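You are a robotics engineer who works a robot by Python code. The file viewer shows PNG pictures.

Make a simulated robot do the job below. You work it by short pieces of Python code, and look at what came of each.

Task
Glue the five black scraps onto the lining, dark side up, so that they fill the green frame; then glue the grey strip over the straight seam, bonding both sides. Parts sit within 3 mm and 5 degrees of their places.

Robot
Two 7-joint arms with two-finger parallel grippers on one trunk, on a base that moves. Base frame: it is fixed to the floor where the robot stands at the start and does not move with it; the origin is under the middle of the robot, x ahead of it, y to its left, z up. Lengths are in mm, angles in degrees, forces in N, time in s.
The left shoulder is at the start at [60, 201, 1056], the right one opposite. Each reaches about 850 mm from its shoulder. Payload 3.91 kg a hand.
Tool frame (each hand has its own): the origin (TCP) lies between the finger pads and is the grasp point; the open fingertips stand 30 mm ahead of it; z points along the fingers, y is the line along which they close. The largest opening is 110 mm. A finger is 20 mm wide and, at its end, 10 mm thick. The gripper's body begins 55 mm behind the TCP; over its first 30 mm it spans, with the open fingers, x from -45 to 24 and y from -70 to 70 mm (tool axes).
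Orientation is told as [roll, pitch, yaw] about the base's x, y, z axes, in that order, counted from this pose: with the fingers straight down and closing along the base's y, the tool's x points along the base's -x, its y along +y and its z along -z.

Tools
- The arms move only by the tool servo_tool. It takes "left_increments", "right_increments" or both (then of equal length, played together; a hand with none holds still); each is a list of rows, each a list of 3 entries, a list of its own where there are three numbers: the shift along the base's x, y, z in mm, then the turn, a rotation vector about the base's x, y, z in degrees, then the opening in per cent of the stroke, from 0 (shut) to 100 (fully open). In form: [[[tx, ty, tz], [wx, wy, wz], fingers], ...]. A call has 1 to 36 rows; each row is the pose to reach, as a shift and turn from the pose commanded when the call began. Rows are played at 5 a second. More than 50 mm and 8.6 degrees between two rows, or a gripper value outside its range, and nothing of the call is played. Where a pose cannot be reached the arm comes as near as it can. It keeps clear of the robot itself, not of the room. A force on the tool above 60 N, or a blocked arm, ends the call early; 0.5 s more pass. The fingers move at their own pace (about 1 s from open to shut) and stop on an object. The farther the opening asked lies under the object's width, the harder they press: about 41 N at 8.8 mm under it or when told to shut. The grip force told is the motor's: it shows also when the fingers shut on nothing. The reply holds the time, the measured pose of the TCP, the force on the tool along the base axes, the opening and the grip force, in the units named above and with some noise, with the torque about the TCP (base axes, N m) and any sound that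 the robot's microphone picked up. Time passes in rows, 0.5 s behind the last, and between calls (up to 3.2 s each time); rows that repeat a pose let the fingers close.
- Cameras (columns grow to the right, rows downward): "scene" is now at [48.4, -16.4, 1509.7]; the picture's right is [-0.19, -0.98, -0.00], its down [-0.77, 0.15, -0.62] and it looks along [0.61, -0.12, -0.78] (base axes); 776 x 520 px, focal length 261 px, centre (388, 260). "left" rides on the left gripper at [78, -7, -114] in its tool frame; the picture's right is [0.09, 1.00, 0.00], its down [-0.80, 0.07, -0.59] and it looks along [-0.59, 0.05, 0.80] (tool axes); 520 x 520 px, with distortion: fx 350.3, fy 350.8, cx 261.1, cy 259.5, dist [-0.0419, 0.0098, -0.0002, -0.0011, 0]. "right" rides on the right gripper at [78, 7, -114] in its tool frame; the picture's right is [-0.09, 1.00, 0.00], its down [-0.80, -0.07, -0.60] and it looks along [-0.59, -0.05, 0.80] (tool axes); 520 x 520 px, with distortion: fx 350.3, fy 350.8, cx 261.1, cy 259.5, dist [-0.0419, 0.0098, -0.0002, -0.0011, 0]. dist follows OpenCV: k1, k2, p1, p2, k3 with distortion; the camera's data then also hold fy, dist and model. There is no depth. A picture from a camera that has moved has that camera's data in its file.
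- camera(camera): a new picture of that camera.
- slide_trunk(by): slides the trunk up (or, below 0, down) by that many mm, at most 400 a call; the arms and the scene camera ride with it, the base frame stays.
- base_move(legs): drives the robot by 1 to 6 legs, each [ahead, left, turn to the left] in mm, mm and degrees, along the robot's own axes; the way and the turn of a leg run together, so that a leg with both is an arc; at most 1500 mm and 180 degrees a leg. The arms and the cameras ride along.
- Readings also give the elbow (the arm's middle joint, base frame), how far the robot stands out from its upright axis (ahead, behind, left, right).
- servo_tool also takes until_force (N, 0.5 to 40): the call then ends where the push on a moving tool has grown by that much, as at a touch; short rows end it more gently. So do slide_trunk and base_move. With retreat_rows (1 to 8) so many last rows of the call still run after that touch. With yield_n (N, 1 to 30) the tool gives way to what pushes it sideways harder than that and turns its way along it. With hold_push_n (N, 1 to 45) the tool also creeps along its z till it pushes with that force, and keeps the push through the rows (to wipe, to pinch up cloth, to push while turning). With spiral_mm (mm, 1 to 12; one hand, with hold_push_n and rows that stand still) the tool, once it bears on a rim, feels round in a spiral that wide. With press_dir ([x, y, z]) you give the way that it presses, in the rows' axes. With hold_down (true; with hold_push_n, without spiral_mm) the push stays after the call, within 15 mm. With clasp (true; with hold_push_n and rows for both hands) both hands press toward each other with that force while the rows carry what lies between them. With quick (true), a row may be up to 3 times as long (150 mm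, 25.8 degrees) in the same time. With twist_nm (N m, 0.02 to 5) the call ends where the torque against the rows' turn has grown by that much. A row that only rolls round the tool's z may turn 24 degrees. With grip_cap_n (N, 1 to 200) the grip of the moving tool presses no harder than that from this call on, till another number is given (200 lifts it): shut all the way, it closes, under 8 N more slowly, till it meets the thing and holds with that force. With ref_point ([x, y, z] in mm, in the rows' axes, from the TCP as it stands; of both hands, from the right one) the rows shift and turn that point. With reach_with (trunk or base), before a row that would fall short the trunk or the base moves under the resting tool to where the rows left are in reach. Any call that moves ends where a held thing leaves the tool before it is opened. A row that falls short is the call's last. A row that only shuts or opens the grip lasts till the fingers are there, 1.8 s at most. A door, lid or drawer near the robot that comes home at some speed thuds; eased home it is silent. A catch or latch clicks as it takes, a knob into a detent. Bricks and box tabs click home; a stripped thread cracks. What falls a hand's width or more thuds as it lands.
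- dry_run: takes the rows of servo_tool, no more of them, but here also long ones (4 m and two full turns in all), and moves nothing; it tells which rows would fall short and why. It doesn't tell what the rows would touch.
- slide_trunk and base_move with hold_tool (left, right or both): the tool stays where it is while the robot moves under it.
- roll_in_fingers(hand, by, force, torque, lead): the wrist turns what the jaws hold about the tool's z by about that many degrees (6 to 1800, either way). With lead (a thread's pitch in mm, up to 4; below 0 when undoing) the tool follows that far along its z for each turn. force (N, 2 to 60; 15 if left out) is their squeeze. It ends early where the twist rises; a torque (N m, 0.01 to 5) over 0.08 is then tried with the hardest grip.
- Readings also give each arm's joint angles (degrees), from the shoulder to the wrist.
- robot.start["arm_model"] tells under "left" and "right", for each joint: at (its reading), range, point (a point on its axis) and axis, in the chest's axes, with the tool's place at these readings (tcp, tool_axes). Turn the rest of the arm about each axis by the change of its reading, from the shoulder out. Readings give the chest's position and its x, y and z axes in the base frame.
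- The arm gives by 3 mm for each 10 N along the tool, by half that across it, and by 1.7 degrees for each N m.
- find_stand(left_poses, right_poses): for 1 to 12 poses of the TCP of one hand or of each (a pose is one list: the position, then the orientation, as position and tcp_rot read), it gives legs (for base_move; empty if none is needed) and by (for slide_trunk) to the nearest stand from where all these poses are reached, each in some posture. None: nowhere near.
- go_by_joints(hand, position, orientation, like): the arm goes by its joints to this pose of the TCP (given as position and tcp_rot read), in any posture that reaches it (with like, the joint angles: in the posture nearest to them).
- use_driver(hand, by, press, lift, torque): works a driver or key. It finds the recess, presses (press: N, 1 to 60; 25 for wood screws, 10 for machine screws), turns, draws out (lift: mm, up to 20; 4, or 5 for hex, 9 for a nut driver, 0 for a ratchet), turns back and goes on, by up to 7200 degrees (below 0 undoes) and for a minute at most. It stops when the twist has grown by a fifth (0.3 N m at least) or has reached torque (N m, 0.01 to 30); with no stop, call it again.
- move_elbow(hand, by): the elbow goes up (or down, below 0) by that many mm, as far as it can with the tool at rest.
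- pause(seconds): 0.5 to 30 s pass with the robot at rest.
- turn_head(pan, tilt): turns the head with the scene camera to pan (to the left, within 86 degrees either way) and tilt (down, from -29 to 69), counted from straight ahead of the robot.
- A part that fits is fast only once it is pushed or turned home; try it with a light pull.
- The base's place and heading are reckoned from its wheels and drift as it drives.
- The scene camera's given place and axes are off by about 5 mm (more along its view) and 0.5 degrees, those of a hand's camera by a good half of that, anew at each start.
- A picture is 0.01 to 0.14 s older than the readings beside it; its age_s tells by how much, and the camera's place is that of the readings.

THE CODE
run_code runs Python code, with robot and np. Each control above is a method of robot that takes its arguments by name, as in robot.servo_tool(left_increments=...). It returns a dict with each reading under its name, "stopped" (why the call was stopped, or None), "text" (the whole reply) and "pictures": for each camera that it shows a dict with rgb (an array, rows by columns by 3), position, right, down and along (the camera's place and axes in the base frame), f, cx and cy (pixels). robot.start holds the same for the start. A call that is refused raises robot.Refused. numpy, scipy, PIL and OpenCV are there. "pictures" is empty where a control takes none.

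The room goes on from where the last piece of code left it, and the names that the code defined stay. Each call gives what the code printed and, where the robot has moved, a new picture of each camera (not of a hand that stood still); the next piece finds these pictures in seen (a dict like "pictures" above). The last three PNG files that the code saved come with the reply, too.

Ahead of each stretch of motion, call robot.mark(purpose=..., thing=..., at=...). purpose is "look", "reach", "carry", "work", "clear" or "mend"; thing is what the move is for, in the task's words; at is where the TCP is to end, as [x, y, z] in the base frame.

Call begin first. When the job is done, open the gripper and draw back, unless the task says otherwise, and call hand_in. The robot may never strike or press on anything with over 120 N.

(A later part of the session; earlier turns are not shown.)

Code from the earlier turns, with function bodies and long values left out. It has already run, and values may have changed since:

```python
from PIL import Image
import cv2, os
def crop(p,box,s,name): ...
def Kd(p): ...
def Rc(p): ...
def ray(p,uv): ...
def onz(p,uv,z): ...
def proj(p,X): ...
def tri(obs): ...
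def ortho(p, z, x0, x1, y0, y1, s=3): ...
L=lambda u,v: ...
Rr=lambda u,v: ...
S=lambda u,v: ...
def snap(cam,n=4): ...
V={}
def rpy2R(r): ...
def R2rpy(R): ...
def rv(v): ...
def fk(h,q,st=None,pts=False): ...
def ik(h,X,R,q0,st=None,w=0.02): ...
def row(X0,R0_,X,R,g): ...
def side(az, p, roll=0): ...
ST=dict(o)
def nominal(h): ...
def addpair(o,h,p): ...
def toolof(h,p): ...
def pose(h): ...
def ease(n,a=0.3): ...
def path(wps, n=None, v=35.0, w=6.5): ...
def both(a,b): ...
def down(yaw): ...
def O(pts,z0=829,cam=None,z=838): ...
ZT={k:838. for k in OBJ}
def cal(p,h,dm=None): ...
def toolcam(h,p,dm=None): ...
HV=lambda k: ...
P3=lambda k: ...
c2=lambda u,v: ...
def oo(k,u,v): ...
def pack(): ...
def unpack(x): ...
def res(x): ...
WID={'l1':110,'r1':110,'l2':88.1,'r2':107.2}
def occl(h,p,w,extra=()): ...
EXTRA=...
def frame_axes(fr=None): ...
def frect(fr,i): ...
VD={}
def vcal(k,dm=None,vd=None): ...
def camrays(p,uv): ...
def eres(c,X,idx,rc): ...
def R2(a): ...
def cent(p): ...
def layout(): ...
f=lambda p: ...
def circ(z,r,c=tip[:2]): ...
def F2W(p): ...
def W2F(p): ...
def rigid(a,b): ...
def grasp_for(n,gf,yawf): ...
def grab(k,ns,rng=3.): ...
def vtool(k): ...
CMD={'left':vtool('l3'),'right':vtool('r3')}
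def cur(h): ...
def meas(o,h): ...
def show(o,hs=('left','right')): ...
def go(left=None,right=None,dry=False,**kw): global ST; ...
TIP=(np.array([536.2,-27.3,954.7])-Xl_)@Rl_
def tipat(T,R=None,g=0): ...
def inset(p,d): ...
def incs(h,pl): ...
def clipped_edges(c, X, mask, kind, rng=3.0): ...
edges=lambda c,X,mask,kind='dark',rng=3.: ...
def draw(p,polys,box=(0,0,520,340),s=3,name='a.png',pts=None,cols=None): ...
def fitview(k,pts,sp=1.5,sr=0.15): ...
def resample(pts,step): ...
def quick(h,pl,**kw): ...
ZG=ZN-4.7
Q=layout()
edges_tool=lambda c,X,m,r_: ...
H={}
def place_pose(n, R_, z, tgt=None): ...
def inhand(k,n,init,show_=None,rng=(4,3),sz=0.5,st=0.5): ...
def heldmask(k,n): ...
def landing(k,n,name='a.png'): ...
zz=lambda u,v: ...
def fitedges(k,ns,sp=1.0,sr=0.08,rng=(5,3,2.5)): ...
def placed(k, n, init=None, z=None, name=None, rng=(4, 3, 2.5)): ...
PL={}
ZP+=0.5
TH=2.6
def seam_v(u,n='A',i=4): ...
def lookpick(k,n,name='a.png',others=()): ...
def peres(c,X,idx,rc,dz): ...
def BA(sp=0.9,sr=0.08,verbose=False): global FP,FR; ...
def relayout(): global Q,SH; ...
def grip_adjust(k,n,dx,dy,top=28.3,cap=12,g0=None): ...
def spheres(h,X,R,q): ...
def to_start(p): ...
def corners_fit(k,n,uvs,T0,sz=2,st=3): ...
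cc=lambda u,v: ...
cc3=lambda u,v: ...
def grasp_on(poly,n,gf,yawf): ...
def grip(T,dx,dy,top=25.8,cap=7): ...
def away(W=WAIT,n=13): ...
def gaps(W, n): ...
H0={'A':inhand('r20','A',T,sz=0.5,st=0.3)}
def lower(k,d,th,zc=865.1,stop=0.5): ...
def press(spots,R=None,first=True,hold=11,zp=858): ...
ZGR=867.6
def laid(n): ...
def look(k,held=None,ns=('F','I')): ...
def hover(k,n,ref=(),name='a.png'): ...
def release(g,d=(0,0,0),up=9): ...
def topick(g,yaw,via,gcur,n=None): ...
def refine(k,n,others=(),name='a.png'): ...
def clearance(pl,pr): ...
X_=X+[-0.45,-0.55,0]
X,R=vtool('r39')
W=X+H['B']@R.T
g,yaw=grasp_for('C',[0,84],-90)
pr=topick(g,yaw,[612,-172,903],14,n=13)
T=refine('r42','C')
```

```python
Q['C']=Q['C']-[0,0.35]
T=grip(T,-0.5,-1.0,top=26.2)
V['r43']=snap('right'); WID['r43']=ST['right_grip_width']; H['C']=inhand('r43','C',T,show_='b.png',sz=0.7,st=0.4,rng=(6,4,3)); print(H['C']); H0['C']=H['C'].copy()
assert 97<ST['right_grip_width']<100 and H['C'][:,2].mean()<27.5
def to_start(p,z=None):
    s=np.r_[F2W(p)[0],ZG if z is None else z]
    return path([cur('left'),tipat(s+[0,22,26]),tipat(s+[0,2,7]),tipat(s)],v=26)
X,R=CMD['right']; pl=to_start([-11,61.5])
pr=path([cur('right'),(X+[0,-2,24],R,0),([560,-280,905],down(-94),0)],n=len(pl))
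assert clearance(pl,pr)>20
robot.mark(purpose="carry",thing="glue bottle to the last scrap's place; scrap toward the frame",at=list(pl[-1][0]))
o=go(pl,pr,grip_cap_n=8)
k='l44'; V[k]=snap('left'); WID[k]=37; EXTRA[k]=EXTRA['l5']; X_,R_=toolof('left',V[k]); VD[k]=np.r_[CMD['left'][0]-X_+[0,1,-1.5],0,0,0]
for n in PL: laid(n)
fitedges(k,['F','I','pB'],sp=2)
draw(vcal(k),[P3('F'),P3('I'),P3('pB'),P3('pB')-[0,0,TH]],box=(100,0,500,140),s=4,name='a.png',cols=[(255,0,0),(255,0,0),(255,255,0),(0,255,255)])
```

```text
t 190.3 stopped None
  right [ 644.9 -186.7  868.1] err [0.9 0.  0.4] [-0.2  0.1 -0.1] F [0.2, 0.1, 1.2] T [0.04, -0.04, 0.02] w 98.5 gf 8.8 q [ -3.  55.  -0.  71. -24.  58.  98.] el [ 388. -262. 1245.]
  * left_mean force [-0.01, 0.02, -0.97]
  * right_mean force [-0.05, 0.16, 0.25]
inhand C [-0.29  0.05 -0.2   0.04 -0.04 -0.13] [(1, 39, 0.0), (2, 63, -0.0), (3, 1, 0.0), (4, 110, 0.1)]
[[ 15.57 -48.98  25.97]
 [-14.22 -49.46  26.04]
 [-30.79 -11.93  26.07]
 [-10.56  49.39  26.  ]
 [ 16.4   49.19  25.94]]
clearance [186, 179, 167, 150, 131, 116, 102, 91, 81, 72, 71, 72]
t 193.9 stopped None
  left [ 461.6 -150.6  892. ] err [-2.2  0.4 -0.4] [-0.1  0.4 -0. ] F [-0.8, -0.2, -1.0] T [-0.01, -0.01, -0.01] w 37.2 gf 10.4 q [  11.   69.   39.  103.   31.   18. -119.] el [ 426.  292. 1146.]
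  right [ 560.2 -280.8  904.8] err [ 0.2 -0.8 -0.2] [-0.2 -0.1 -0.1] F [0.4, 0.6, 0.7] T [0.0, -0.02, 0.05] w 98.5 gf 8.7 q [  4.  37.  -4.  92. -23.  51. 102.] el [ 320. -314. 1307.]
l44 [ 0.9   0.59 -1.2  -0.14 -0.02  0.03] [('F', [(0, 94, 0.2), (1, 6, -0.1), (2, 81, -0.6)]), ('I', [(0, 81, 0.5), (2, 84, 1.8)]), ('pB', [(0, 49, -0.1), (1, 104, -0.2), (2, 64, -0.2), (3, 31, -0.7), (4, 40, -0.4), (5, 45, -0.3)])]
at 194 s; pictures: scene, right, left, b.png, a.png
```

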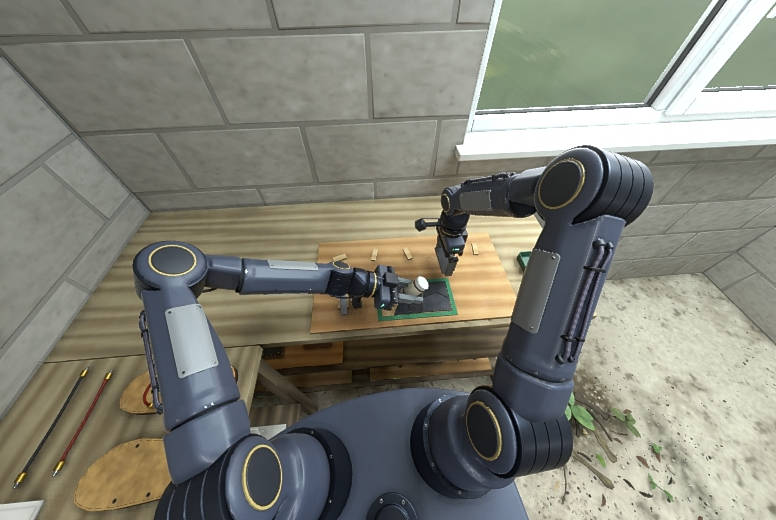

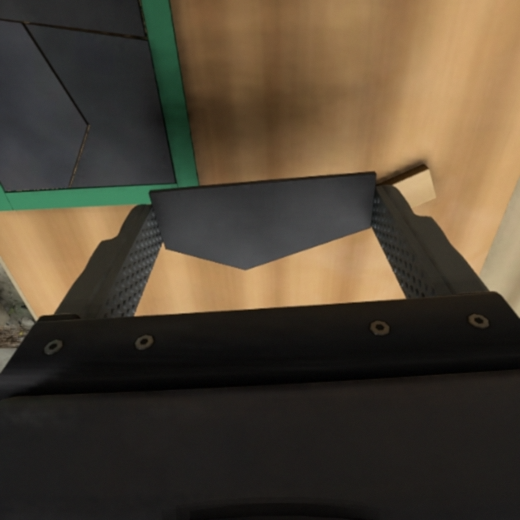

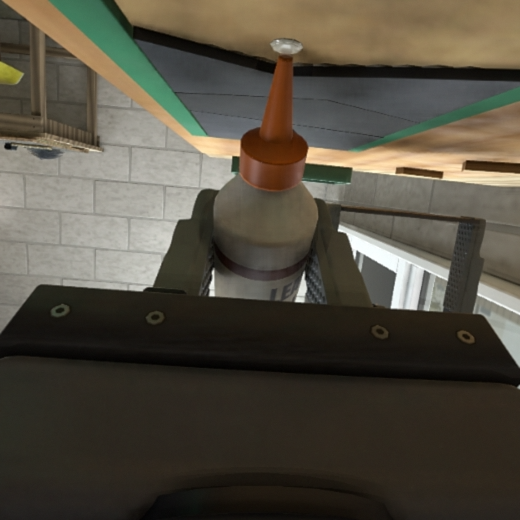

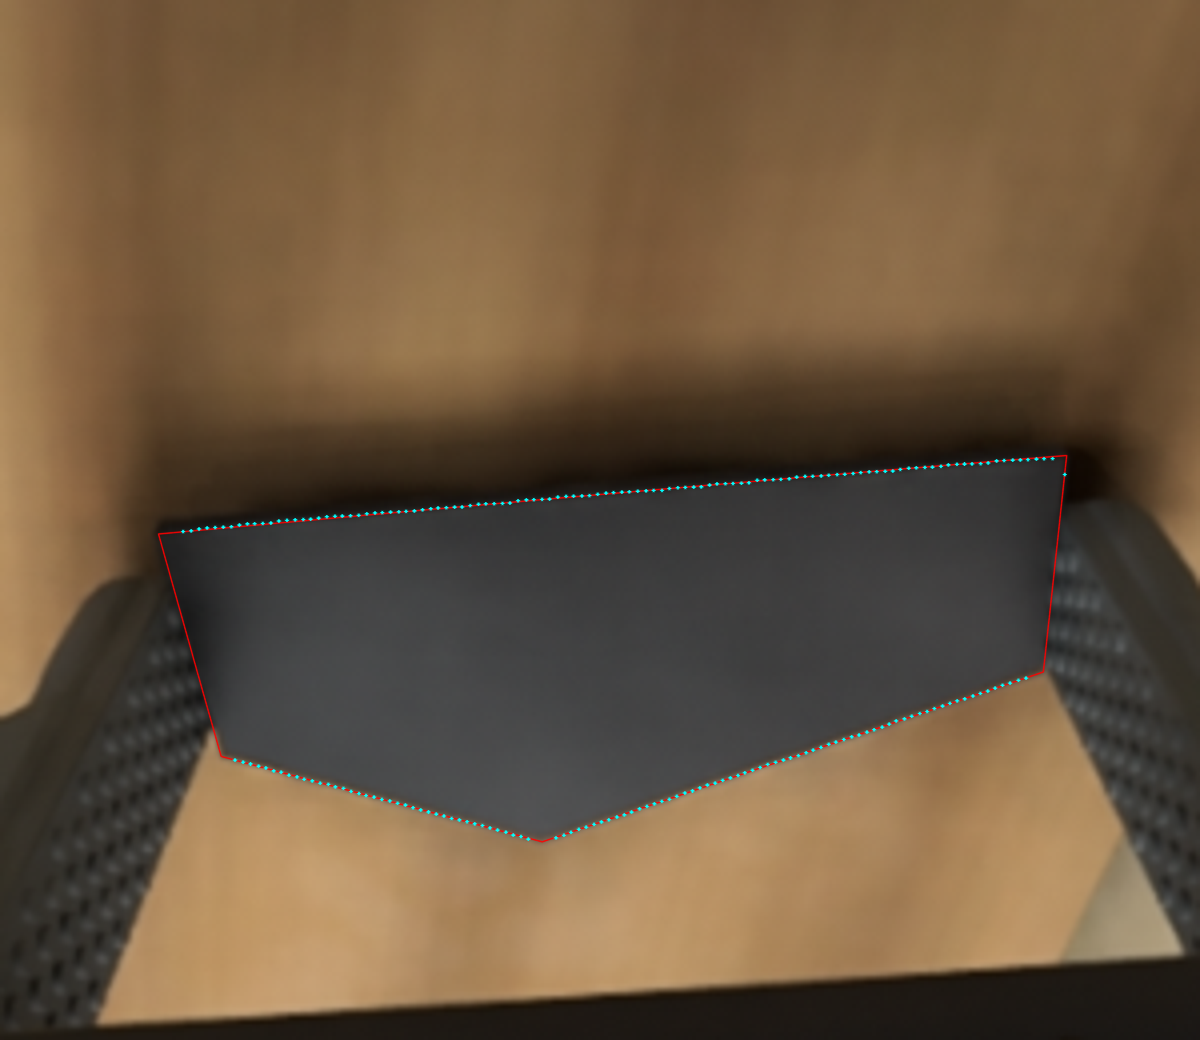

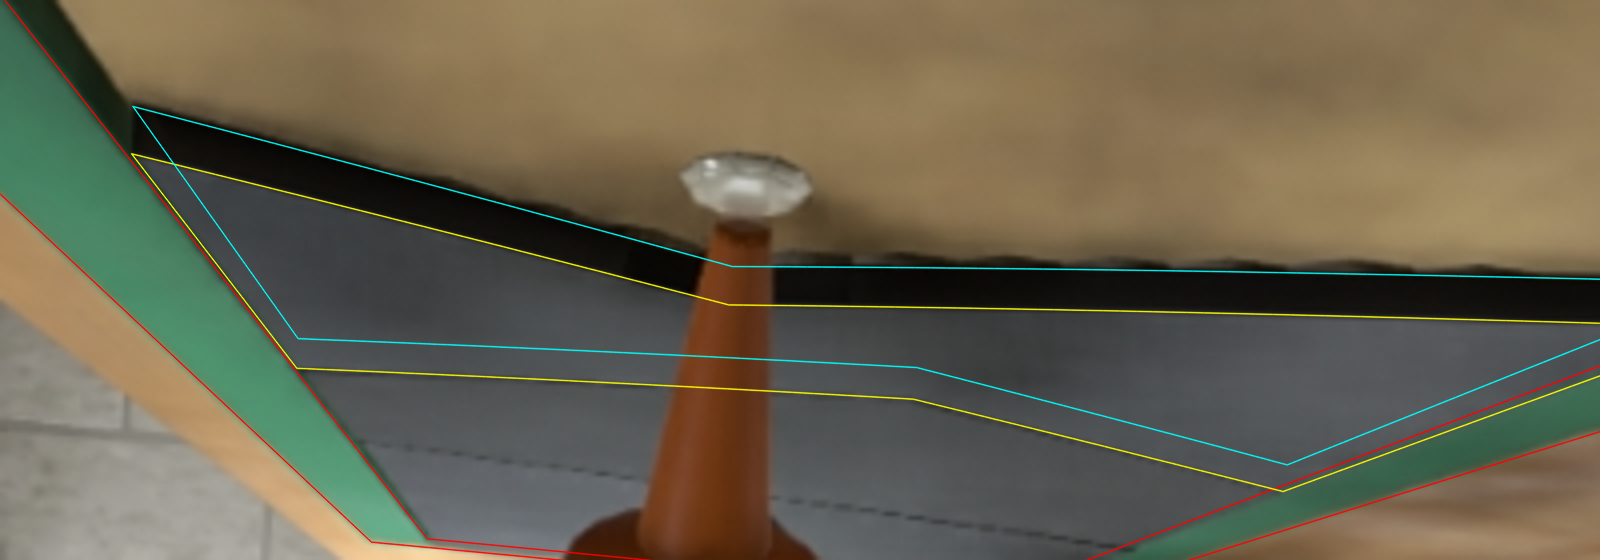

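```python
c=vcal('l44'); f=lambda u,v:[100+u/4-.5,v/4-.5]
for z in (ZP-TH,ZP-TH+0.5,ZP-TH+1.2):
    a=W2F(onz(c,[f(680,176),f(812,188)],z)); print(z,a,a.mean(0),np.linalg.norm(a[1]-a[0]))
print('near rim',W2F(onz(c,[f(745,152)],ZP-TH)))
X,R=vtool('l44'); print('tool',X,CMD['left'][0],'tip',W2F(X+R@TIP),(X+R@TIP)[2])
r_=ray(c,[f(742,233)])[0]; Pt=c['position']+r_*((X+R@TIP-c['position'])@r_); print('tip by ray',W2F(Pt),Pt[2],'lining',ZP-TH)
```

```text
833.2052166344156 [[-16.56  65.83]
 [ -8.45  66.33]] [-12.51  66.08] 8.118728340008992
833.7052166344156 [[-16.59  67.16]
 [ -8.61  67.66]] [-12.6   67.41] 8.002665316511825
834.4052166344156 [[-16.64  69.03]
 [ -8.82  69.52]] [-12.73  69.27] 7.8401770836157425
near rim [[-13.03  70.35]]
tool [ 462.49 -150.29  890.61] [ 463.79 -150.99  892.37] tip [[-12.75  61.9 ]] 833.2343636737206
tip by ray [[-12.14  61.49]] 834.5550606390586 lining 833.2052166344156
at 194 s; pictures: none, as the robot has not moved
```

```python
GOFF=np.array([-1.5,4.5])
loopC=[np.array([-11,61.5])]+[np.array(p)-GOFF for p in ([39.5,80],[39.5,89.5],[-39.5,89.5],[-39.5,77.5],[-19,68])]
lp=[tipat(np.r_[F2W(p)[0],ZG]) for p in resample(loopC,6.0)]; print(len(lp))
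assert clearance(lp[::3],[cur('right')])>20
robot.mark(purpose="work",thing="glue on the lining",at=list(lp[-1][0]))
o=go(left=lp); assert not o['stopped']
V['l45']=snap('left'); CM45=CMD['left']; crop(V['l45'],(100,0,520,140),3,'b.png')
Xp,Rp=place_pose('C',down(-96),867.2); Xp=Xp-[1.0,0.4,0]; print(Xp,R2rpy(Rp))
pl=away([450,140,880],13)
pr=[cur('right')]*2+path([cur('right'),(Xp+[8,-45,26],Rp,0),(Xp+[0,-1,9],Rp,0),(Xp,Rp,0)],n=13)+[(Xp,Rp,0)]
assert clearance(pl,pr)>20; assert 'every row' in go(pl,pr,dry=True)['text']
robot.mark(purpose="carry",thing="last scrap to its place (glue bottle drawn aside)",at=list(Xp))
o=go(pl,pr)
d,th=hover('r46','C')
```

```text
29
clearance [71, 64, 60, 65, 73, 82, 93, 102, 96, 82]
t 200.1 stopped None
  left [ 455.9 -147.5  891.3] err [-1.7  0.8 -1.1] [-0.1  0.4 -0.1] F [0.0, -0.6, 0.1] T [-0.05, -0.02, 0.02] w 37.2 gf 10.6 q [  12.   70.   40.  104.   30.   17. -119.] el [ 425.  293. 1145.]
[480.17 -88.1  867.2 ] [  0.     0.   -96.47]
clearance [77, 78, 80, 89, 86, 84, 81, 78, 77, 77, 73, 58, 48, 43, 42, 42]
dry: every row is in reach
t 204.2 stopped None
  left [444.7  97.1 938.5] err [-1.1 -0.1  1.3] [-0.1  0.4 -0.1] F [0.3, 0.4, -1.1] T [0.0, 0.0, 0.01] w 37.2 gf 10.6 q [  43.   43.   36.  113.   24.   50. -125.] el [ 282.  427. 1237.]
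  right [481.7 -88.3 867.6] err [ 1.5 -0.2  0.4] [-0.   0.  -0.2] F [-0.3, 0.3, -0.5] T [0.0, -0.01, -0.03] w 98.5 gf 9.0 q [-22.  43.  -5. 107. -25.  39. 136.] el [ 329. -214. 1318.]
inhand C [-0.21 -0.05 -0.11  0.02 -0.09  0.06] [(1, 18, 0.0), (2, 26, 0.0), (3, 1, 0.0), (4, 110, 0.7)]
r46 [ 0.35  0.18  0.79 -0.01 -0.01  0.01] [('F', [(0, 25, 0.0), (2, 21, 0.0), (3, 144, 0.1)]), ('I', [(0, 18, -0.1), (2, 20, -0.1), (3, 21, -0.2)])]
tool [481.37 -87.8  867.09] cmd [480.17 -88.1  867.2 ] scrap z [841.3 841.2 841.1 841.1 841.2] shift [-0.11  0.27] turn 0.2
gaps {'rails': [1.6, 1.6, 153.3, 1.9], 'B1': [1.5, 1.4], 'B2': [1.5, 1.3]}
at 204 s; pictures: scene, right, left, b.png, a.png
```

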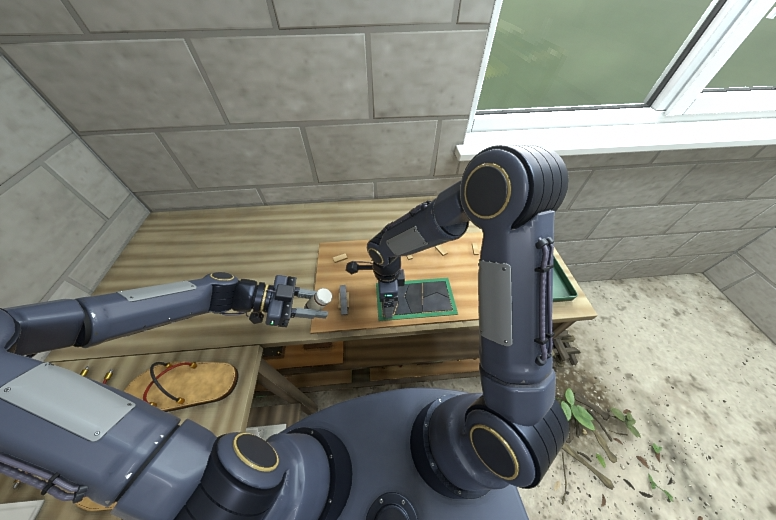

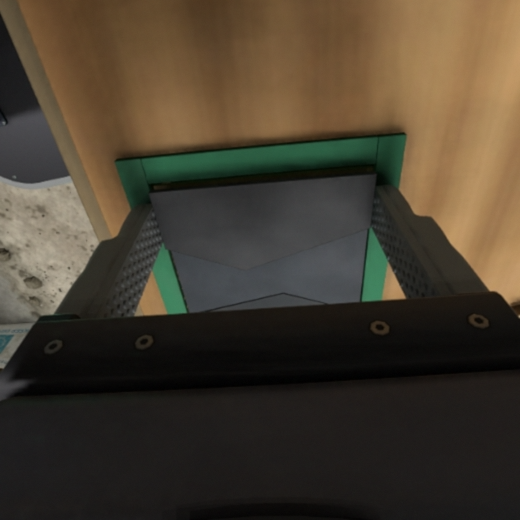

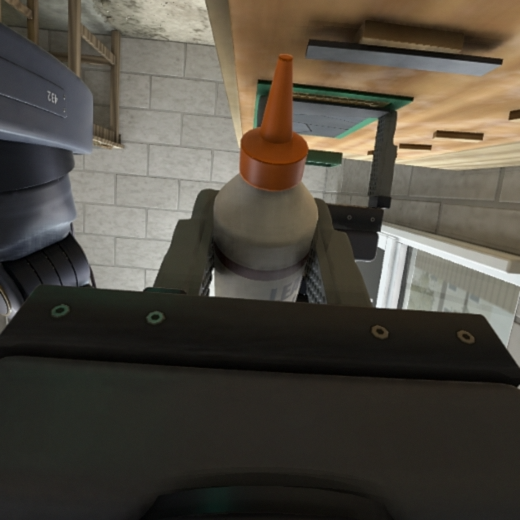

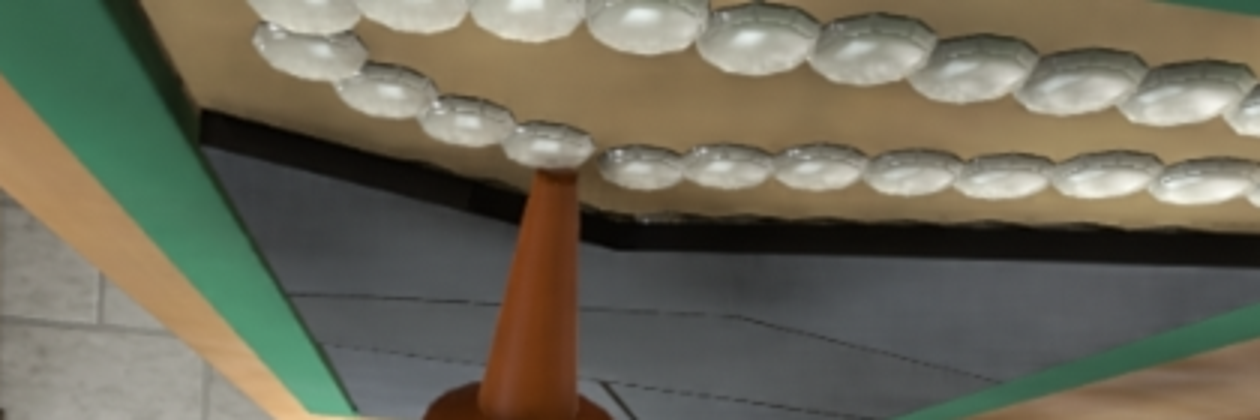

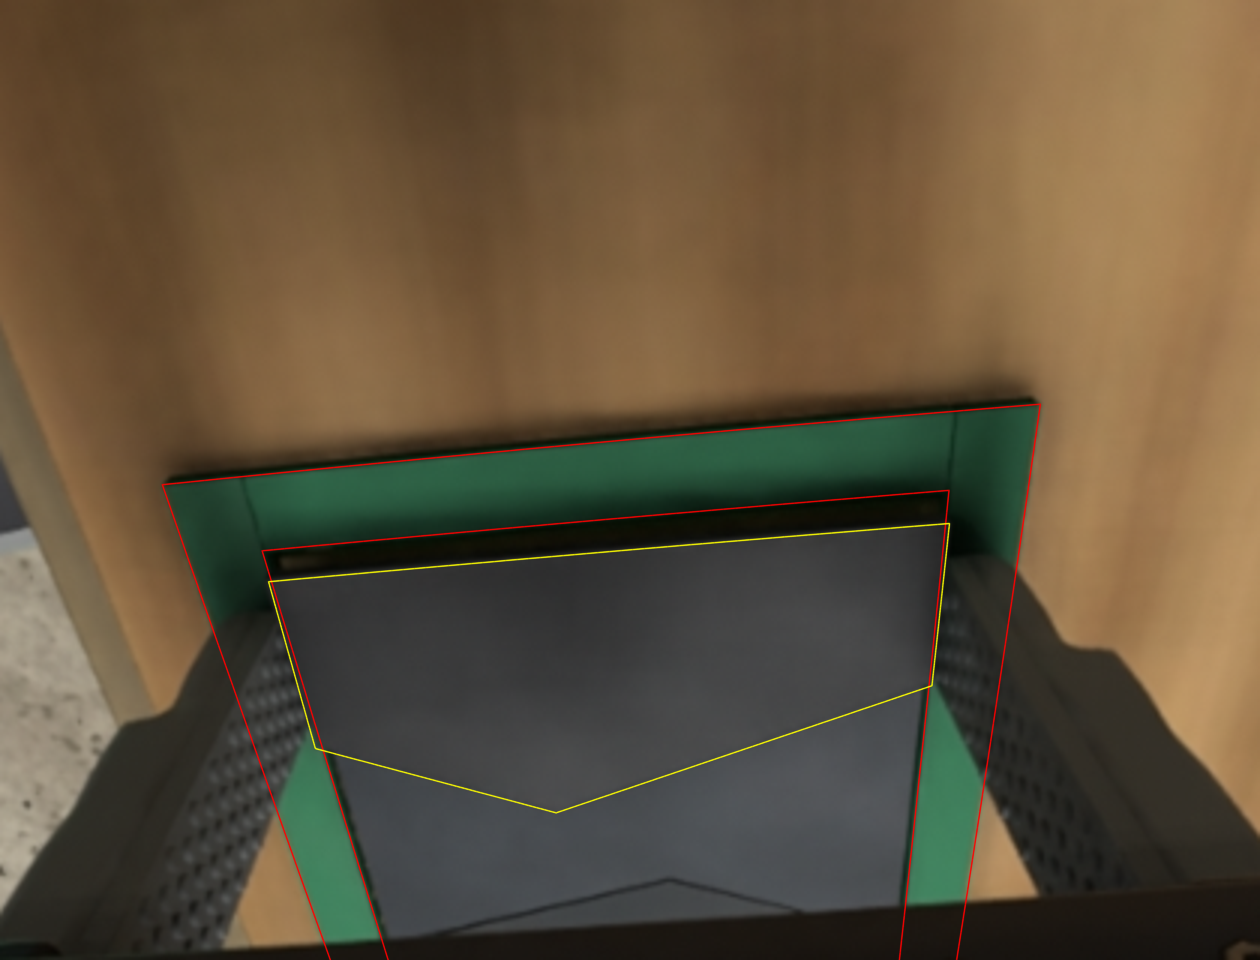

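```python
X,R=CMD['right']; X_=X+[-0.3,0.1,0]
robot.mark(purpose="carry",thing="last scrap onto the glue",at=list(X_-[0,0,1.9]))
o=go(right=[(X_-[0,0,z],R,0) for z in (0.5,1.2,1.9,1.9)])
d,th=hover('r47','C')
if np.abs(d).max()<0.75 and abs(th)<0.5:
    robot.mark(purpose="clear",thing="last scrap",at=list(X_+[0,0,7]))
    o=release(97)
    look('r48'); PL['C']=placed('r48','C',name='a.png'); gaps(PL['C'],'C'); crop(snap('left'),(240,60,430,140),7,'b.png')
```

```text
t 205.1 stopped None
  right [480.4 -88.  866.4] err [0.6 0.  1.1] [-0.   0.  -0.1] F [-0.7, 0.5, 0.7] T [-0.01, -0.01, 0.0] w 98.5 gf 8.5 q [-22.  43.  -5. 108. -25.  38. 136.] el [ 328. -212. 1318.]
inhand C [-0.21  0.   -0.11  0.01 -0.11  0.03] [(1, 17, 0.1), (2, 33, 0.0), (3, 1, 0.0), (4, 110, 0.7)]
r47 [ 0.69 -1.21  0.94 -0.03 -0.02 -0.02] [('F', [(0, 26, 0.0), (2, 21, -0.0), (3, 145, 0.0)]), ('I', [(0, 17, -0.1), (2, 16, 0.0)])]
tool [480.37 -87.55 866.33] cmd [479.87 -88.   865.3 ] scrap z [840.5 840.4 840.4 840.4 840.5] shift [0.81 0.04] turn 0.08
gaps {'rails': [0.7, 2.6, 153.4, 1.8], 'B1': [1.9, 1.9], 'B2': [1.1, 1.0]}
at 205 s; pictures: scene, a.png
```

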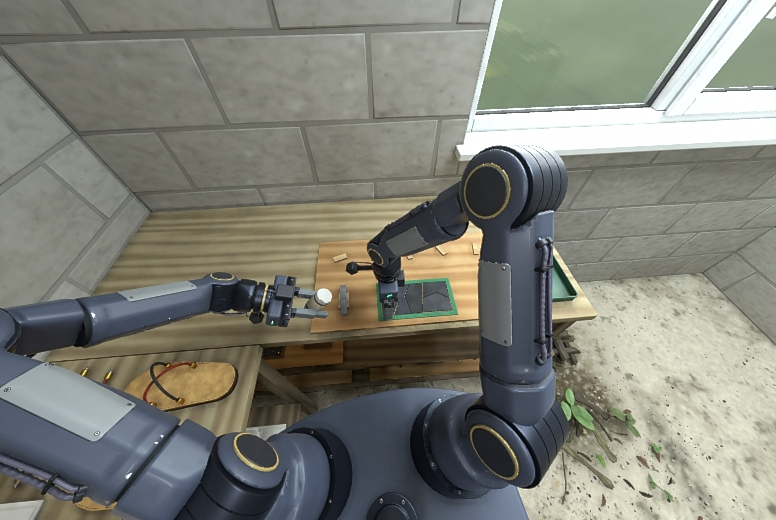

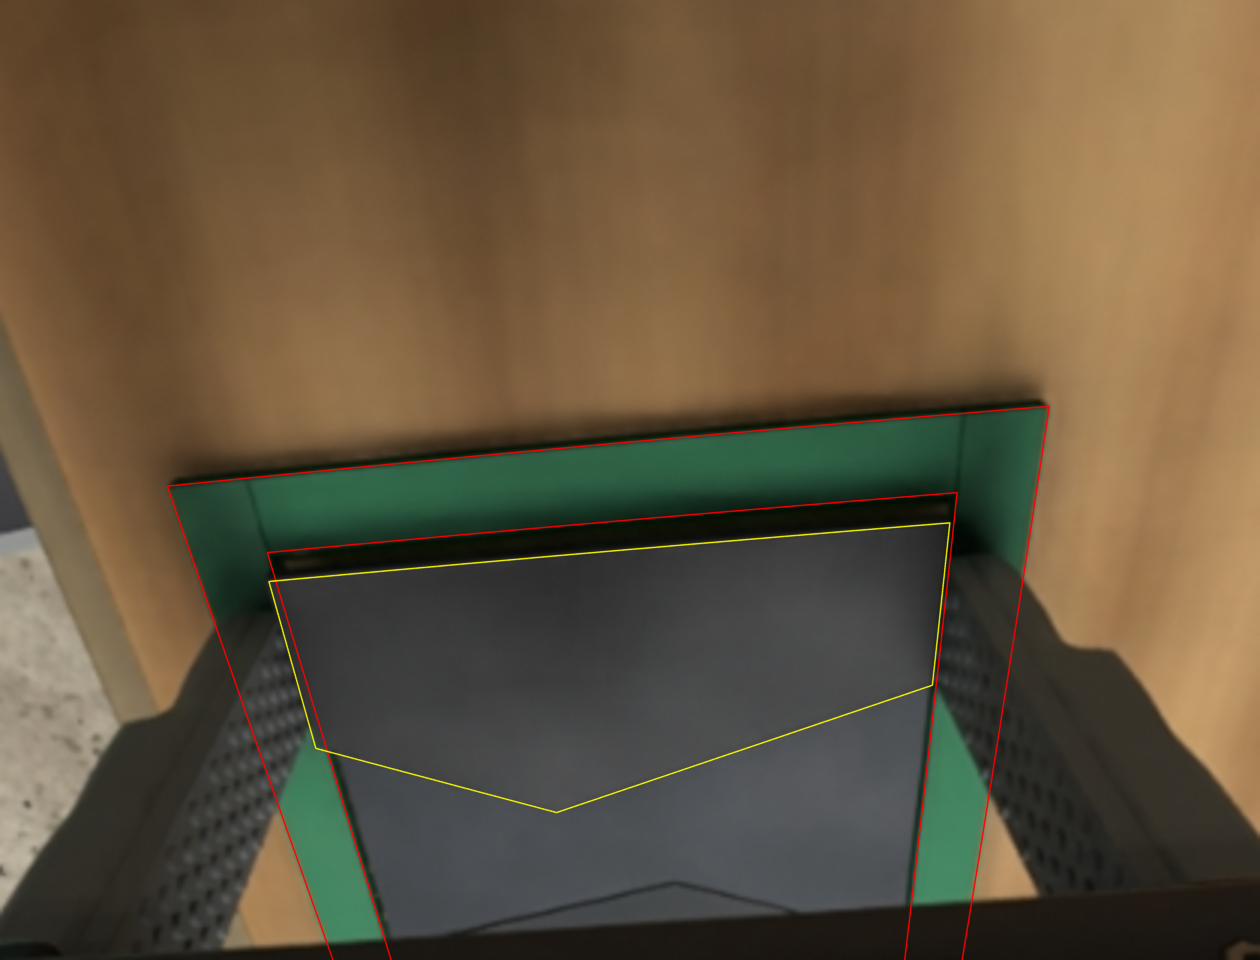

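```python
robot.mark(purpose="clear",thing="last black scrap",at=[float(CMD['right'][0][0]),float(CMD['right'][0][1]),890.0])
release(97,(0.7,0,-0.6))
look('r48'); PL['C']=placed('r48','C',name='a.png'); gaps(PL['C'],'C')
print(CMD)
```

```text
t 207.3 stopped None
  right [481.1 -88.8 874.9] err [ 0.5 -0.8  1.2] [-0.1  0.  -0.2] F [0.6, -0.4, 0.0] T [-0.01, -0.01, 0.0] w 106.4 gf 0.1 q [-22.  42.  -5. 107. -25.  40. 136.] el [ 326. -214. 1321.]
r48 [ 1.04  0.51  0.08  0.01 -0.02  0.03] [('F', [(0, 37, 0.1), (2, 35, -0.1), (3, 139, 0.3)]), ('I', [(0, 58, -0.1), (2, 61, -0.0), (3, 108, -0.4)])]
placed C off [ 0.08 -0.04] turn -0.14 [(0, 25, 0.2), (1, 36, -0.0), (2, 60, 0.1), (3, 23, 0.4), (4, 104, 0.3)] [[-48.8, 99.2], [-49.5, 69.5], [-12.1, 52.5], [49.4, 72.2], [49.4, 99.2]]
gaps {'rails': [1.5, 1.6, 153.5, 1.7], 'B1': [1.7, 1.7], 'B2': [1.6, 1.4]}
{'left': (array([445.86,  97.2 , 937.27]), array([[ 0.04,  0.99, -0.09],
       [ 0.42, -0.1 , -0.9 ],
       [-0.91,  0.  , -0.42]])), 'right': (array([480.57, -88.  , 873.7 ]), array([[ 0.11,  0.99,  0.  ],
       [ 0.99, -0.11,  0.  ],
       [ 0.  ,  0.  , -1.  ]]))}
at 207 s; pictures: scene, right, a.png
```

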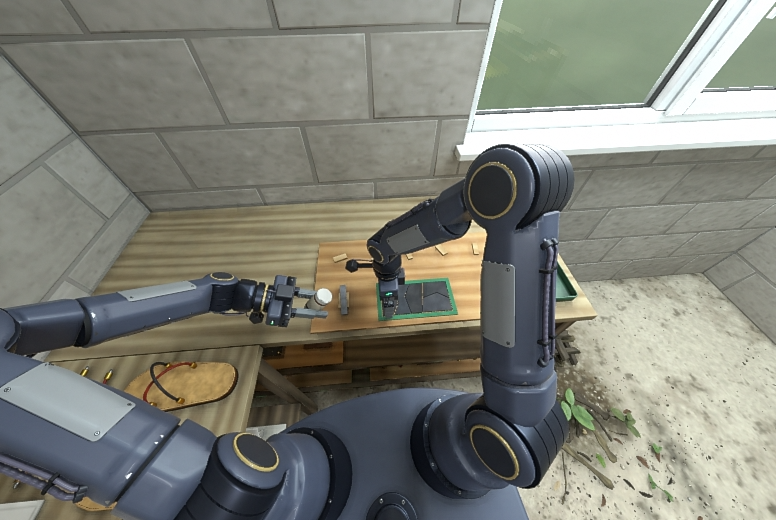

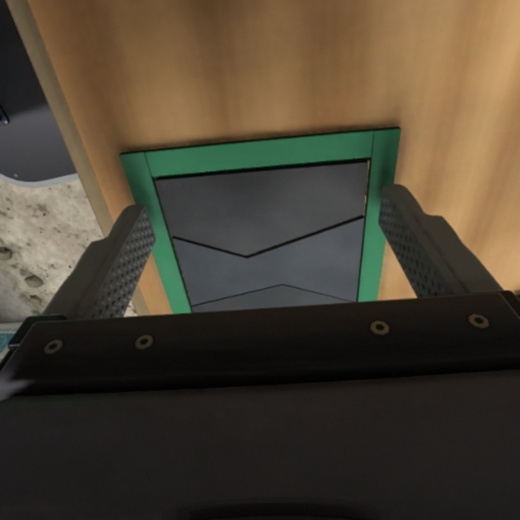

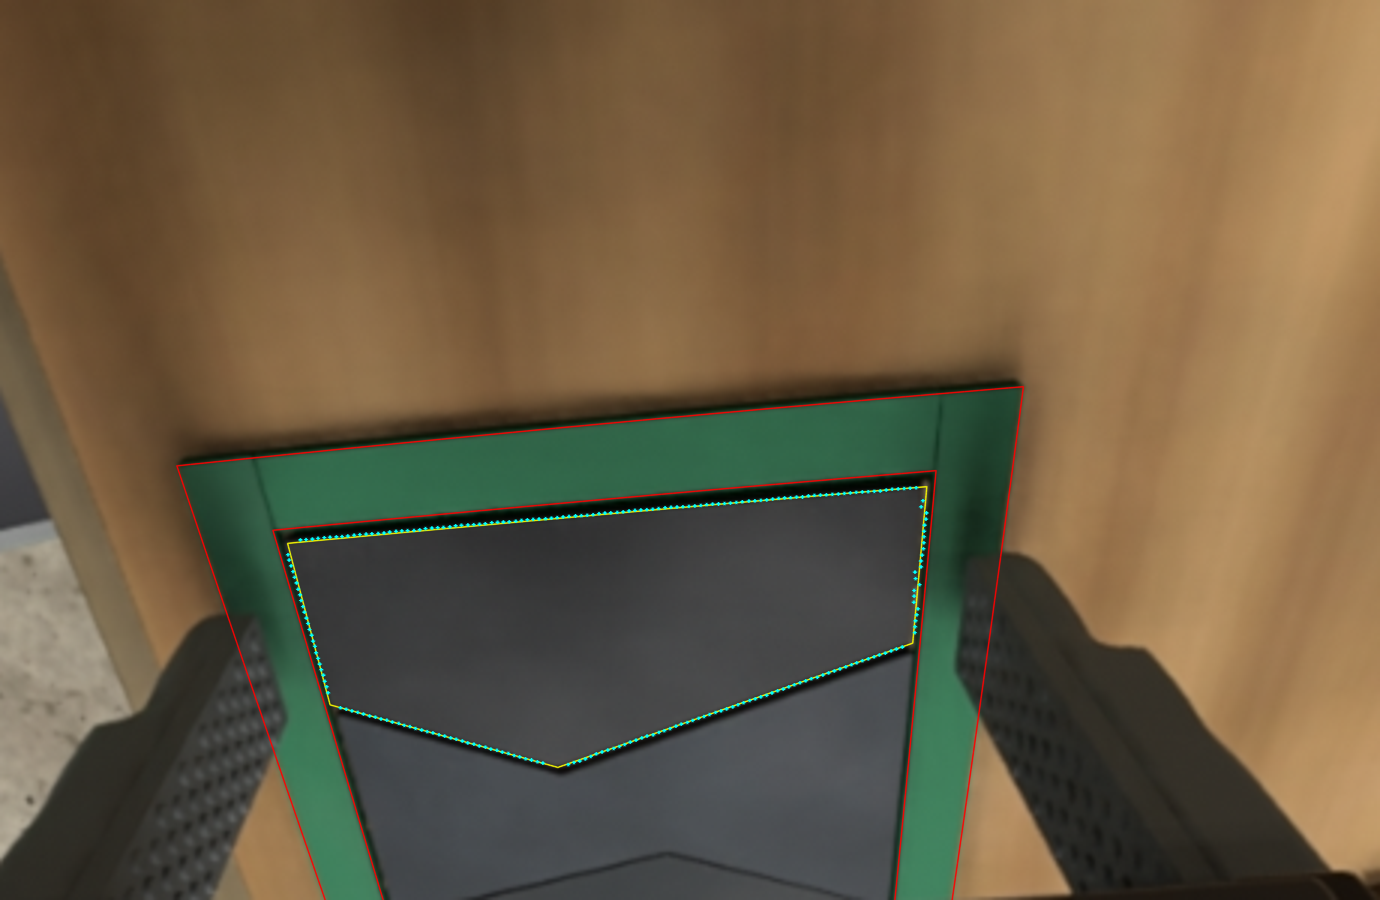

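```python
p=F2W(np.array([[-8,78]]))[0] if np.ndim(F2W(np.array([[-8,78]])))>1 else F2W(np.array([-8,78]))
robot.mark(purpose="work",thing="last black scrap",at=[float(p[0]),float(p[1]),866.0])
press([([-1,86],55),([-8,78],14)])
print(CMD)
import inspect
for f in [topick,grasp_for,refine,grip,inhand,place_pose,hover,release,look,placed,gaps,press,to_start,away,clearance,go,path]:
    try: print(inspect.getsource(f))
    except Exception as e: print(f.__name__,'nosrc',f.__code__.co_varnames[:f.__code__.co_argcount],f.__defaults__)
```

```text
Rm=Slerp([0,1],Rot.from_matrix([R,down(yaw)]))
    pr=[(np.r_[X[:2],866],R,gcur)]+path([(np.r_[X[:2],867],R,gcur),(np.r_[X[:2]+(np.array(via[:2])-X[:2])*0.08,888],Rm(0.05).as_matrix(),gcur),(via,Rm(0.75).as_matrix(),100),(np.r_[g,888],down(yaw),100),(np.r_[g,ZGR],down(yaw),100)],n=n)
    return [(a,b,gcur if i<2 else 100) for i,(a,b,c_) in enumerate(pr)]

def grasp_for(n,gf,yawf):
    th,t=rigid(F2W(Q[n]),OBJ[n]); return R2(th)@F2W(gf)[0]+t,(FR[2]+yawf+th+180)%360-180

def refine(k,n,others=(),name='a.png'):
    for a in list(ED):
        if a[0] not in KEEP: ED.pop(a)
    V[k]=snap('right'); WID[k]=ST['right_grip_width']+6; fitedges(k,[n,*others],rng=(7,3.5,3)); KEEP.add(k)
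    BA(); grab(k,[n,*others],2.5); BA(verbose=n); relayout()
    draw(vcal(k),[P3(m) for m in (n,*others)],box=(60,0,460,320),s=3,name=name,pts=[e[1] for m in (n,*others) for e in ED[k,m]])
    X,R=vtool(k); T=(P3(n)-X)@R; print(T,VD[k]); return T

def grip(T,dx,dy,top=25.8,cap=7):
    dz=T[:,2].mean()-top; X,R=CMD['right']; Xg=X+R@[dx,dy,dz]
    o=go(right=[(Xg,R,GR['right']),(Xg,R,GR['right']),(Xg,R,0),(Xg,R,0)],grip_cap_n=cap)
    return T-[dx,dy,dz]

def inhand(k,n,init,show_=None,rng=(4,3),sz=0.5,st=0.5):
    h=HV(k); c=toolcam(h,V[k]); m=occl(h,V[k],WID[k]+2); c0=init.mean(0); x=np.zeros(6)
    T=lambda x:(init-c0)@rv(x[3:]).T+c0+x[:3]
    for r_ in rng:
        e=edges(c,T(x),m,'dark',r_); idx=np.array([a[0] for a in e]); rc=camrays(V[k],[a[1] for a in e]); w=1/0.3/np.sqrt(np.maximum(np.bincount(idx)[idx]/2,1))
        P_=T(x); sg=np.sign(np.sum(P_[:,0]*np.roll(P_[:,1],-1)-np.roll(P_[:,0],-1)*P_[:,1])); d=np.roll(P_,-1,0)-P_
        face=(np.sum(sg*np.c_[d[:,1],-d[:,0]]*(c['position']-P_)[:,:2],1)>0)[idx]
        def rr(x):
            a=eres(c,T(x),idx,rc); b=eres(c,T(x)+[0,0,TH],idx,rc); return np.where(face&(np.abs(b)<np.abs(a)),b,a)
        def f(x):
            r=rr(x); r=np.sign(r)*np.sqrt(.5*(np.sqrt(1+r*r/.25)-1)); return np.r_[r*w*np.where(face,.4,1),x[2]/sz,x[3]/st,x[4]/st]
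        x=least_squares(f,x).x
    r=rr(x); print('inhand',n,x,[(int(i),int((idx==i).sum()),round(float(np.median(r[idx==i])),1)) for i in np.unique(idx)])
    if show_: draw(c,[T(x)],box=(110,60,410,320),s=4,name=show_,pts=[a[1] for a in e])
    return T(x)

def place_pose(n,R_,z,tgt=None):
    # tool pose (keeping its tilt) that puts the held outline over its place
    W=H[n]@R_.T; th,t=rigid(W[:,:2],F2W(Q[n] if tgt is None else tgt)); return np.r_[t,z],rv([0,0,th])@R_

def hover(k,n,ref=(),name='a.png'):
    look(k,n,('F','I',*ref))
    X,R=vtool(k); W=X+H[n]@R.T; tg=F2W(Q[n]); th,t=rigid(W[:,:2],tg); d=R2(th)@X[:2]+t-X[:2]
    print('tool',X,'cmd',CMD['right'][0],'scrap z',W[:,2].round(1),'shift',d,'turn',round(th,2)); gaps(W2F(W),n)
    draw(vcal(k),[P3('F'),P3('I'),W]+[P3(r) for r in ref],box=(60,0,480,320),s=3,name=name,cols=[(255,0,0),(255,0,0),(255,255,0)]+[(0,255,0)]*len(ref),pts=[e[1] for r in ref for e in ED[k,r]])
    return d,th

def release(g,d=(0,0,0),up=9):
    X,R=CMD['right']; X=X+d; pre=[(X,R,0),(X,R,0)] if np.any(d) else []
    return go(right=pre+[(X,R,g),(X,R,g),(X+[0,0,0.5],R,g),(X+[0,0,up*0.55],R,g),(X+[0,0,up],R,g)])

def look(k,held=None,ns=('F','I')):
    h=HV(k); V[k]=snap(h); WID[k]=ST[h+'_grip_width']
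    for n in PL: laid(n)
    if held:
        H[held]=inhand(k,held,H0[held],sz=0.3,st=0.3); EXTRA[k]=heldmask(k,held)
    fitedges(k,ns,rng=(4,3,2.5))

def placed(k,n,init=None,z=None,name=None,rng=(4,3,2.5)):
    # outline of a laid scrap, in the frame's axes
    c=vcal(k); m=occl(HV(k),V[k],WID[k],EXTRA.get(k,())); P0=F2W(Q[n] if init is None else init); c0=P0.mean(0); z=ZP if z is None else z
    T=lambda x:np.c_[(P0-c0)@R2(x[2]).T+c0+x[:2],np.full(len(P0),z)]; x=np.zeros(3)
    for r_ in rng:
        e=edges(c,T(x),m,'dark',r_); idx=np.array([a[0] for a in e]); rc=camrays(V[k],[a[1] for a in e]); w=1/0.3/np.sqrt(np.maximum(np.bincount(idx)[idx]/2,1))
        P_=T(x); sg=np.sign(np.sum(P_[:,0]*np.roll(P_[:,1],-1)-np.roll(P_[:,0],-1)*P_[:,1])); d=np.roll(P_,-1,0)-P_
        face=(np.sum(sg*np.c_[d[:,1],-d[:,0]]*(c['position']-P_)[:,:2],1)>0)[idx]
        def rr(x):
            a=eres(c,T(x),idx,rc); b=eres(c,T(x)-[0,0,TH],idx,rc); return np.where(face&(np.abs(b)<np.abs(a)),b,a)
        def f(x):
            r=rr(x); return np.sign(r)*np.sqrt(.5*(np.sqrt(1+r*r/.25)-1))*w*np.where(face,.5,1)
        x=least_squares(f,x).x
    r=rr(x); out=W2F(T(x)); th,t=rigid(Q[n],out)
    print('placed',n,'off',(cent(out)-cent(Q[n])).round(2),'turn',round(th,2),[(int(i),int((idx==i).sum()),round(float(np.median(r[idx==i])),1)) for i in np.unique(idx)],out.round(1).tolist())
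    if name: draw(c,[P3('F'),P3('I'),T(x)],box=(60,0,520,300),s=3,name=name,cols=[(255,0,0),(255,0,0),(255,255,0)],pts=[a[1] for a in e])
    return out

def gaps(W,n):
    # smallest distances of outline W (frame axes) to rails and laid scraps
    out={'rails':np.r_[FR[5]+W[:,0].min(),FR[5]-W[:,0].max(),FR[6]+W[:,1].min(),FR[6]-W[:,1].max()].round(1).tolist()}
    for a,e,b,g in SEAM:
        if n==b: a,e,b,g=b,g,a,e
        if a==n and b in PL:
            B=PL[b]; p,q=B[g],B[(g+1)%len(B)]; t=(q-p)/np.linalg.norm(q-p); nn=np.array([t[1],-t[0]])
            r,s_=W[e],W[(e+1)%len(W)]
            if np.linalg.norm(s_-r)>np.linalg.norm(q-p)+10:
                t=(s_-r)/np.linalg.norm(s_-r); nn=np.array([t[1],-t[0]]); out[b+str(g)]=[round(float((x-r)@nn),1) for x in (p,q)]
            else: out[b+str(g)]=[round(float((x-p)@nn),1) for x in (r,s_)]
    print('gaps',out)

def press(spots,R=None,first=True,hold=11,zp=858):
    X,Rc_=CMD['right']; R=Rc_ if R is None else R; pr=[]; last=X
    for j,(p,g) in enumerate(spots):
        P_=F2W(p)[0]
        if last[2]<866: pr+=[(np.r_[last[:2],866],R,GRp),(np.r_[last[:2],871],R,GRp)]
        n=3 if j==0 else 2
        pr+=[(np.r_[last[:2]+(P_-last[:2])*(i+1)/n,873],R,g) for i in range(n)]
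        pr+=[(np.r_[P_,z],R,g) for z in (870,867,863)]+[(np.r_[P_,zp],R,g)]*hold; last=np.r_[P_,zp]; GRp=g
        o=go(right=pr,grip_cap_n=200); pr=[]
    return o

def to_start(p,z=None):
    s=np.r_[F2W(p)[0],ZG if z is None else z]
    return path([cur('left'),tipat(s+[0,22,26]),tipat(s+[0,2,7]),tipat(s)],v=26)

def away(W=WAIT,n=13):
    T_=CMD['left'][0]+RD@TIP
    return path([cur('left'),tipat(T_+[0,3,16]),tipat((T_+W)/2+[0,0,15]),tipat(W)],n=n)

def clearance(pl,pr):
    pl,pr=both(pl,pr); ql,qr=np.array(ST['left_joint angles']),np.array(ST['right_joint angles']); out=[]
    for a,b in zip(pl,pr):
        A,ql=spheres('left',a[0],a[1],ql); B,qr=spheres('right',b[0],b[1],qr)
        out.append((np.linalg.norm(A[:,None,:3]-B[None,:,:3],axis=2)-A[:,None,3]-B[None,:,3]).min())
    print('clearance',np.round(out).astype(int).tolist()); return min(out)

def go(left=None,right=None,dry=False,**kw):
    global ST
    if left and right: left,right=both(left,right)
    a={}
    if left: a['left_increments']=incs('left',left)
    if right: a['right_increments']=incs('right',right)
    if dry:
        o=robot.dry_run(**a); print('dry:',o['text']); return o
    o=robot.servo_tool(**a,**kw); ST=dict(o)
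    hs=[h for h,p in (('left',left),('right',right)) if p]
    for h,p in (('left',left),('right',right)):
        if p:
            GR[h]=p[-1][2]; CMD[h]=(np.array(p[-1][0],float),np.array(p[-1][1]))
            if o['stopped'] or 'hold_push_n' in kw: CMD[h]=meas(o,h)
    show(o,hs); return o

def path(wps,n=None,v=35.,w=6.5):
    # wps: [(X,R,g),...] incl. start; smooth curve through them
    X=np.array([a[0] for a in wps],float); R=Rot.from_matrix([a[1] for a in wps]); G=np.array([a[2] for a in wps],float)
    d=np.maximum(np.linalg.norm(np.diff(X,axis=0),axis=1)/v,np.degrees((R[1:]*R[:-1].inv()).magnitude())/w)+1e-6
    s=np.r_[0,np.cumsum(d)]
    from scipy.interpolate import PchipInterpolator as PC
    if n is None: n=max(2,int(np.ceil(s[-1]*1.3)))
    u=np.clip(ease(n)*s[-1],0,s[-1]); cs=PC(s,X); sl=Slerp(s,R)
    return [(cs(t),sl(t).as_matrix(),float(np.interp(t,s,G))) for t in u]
at 214 s; pictures: scene, right
```

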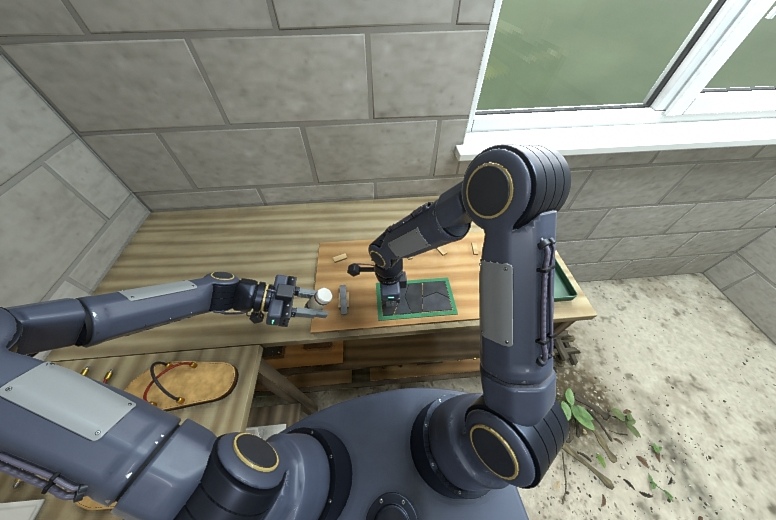

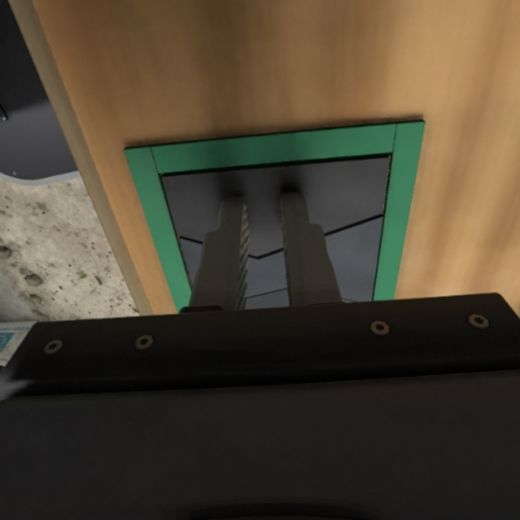

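```python
good=[]
for k in V:
    if k[0]=='s': continue
    c=vcal(k); P_=P3('S'); pc=(P_-c['position'])@np.array([c['right'],c['down'],c['along']]).T
    if (pc[:,2]<30).any(): continue
    uv=proj(c,P_); m=occl(HV(k),V[k],WID.get(k,100),EXTRA.get(k,()))
    ins=[(0<=u<520 and 0<=v<520 and not m[int(v),int(u)]) for u,v in uv]
    if sum(ins)>=2: print(k,ins,uv.round(0).tolist(),pc[:,2].mean().round(0)); good.append(k)
ims=[]
for k in good:
    im=ortho(vcal(k),ZT['S'],440,570,5,70,s=4).copy(); cv2.putText(im,k,(4,20),0,0.7,(255,0,0),2); ims.append(im)
ims=ims[:18]
while len(ims)%6: ims.append(np.zeros_like(ims[0]))
Image.fromarray(np.vstack([np.hstack(ims[i:i+6]) for i in range(0,len(ims),6)])).save('a.png')
crop(seen['scene'],(290,260,420,340),9,'b.png')
```

```text
l0 [True, True, True, True] [[361.0, 129.0], [344.0, 127.0], [322.0, 210.0], [337.0, 212.0]] 385.0
l1 [True, True, True, True] [[384.0, 73.0], [366.0, 71.0], [340.0, 169.0], [355.0, 171.0]] 352.0
at 214 s; pictures: a.png, b.png
```

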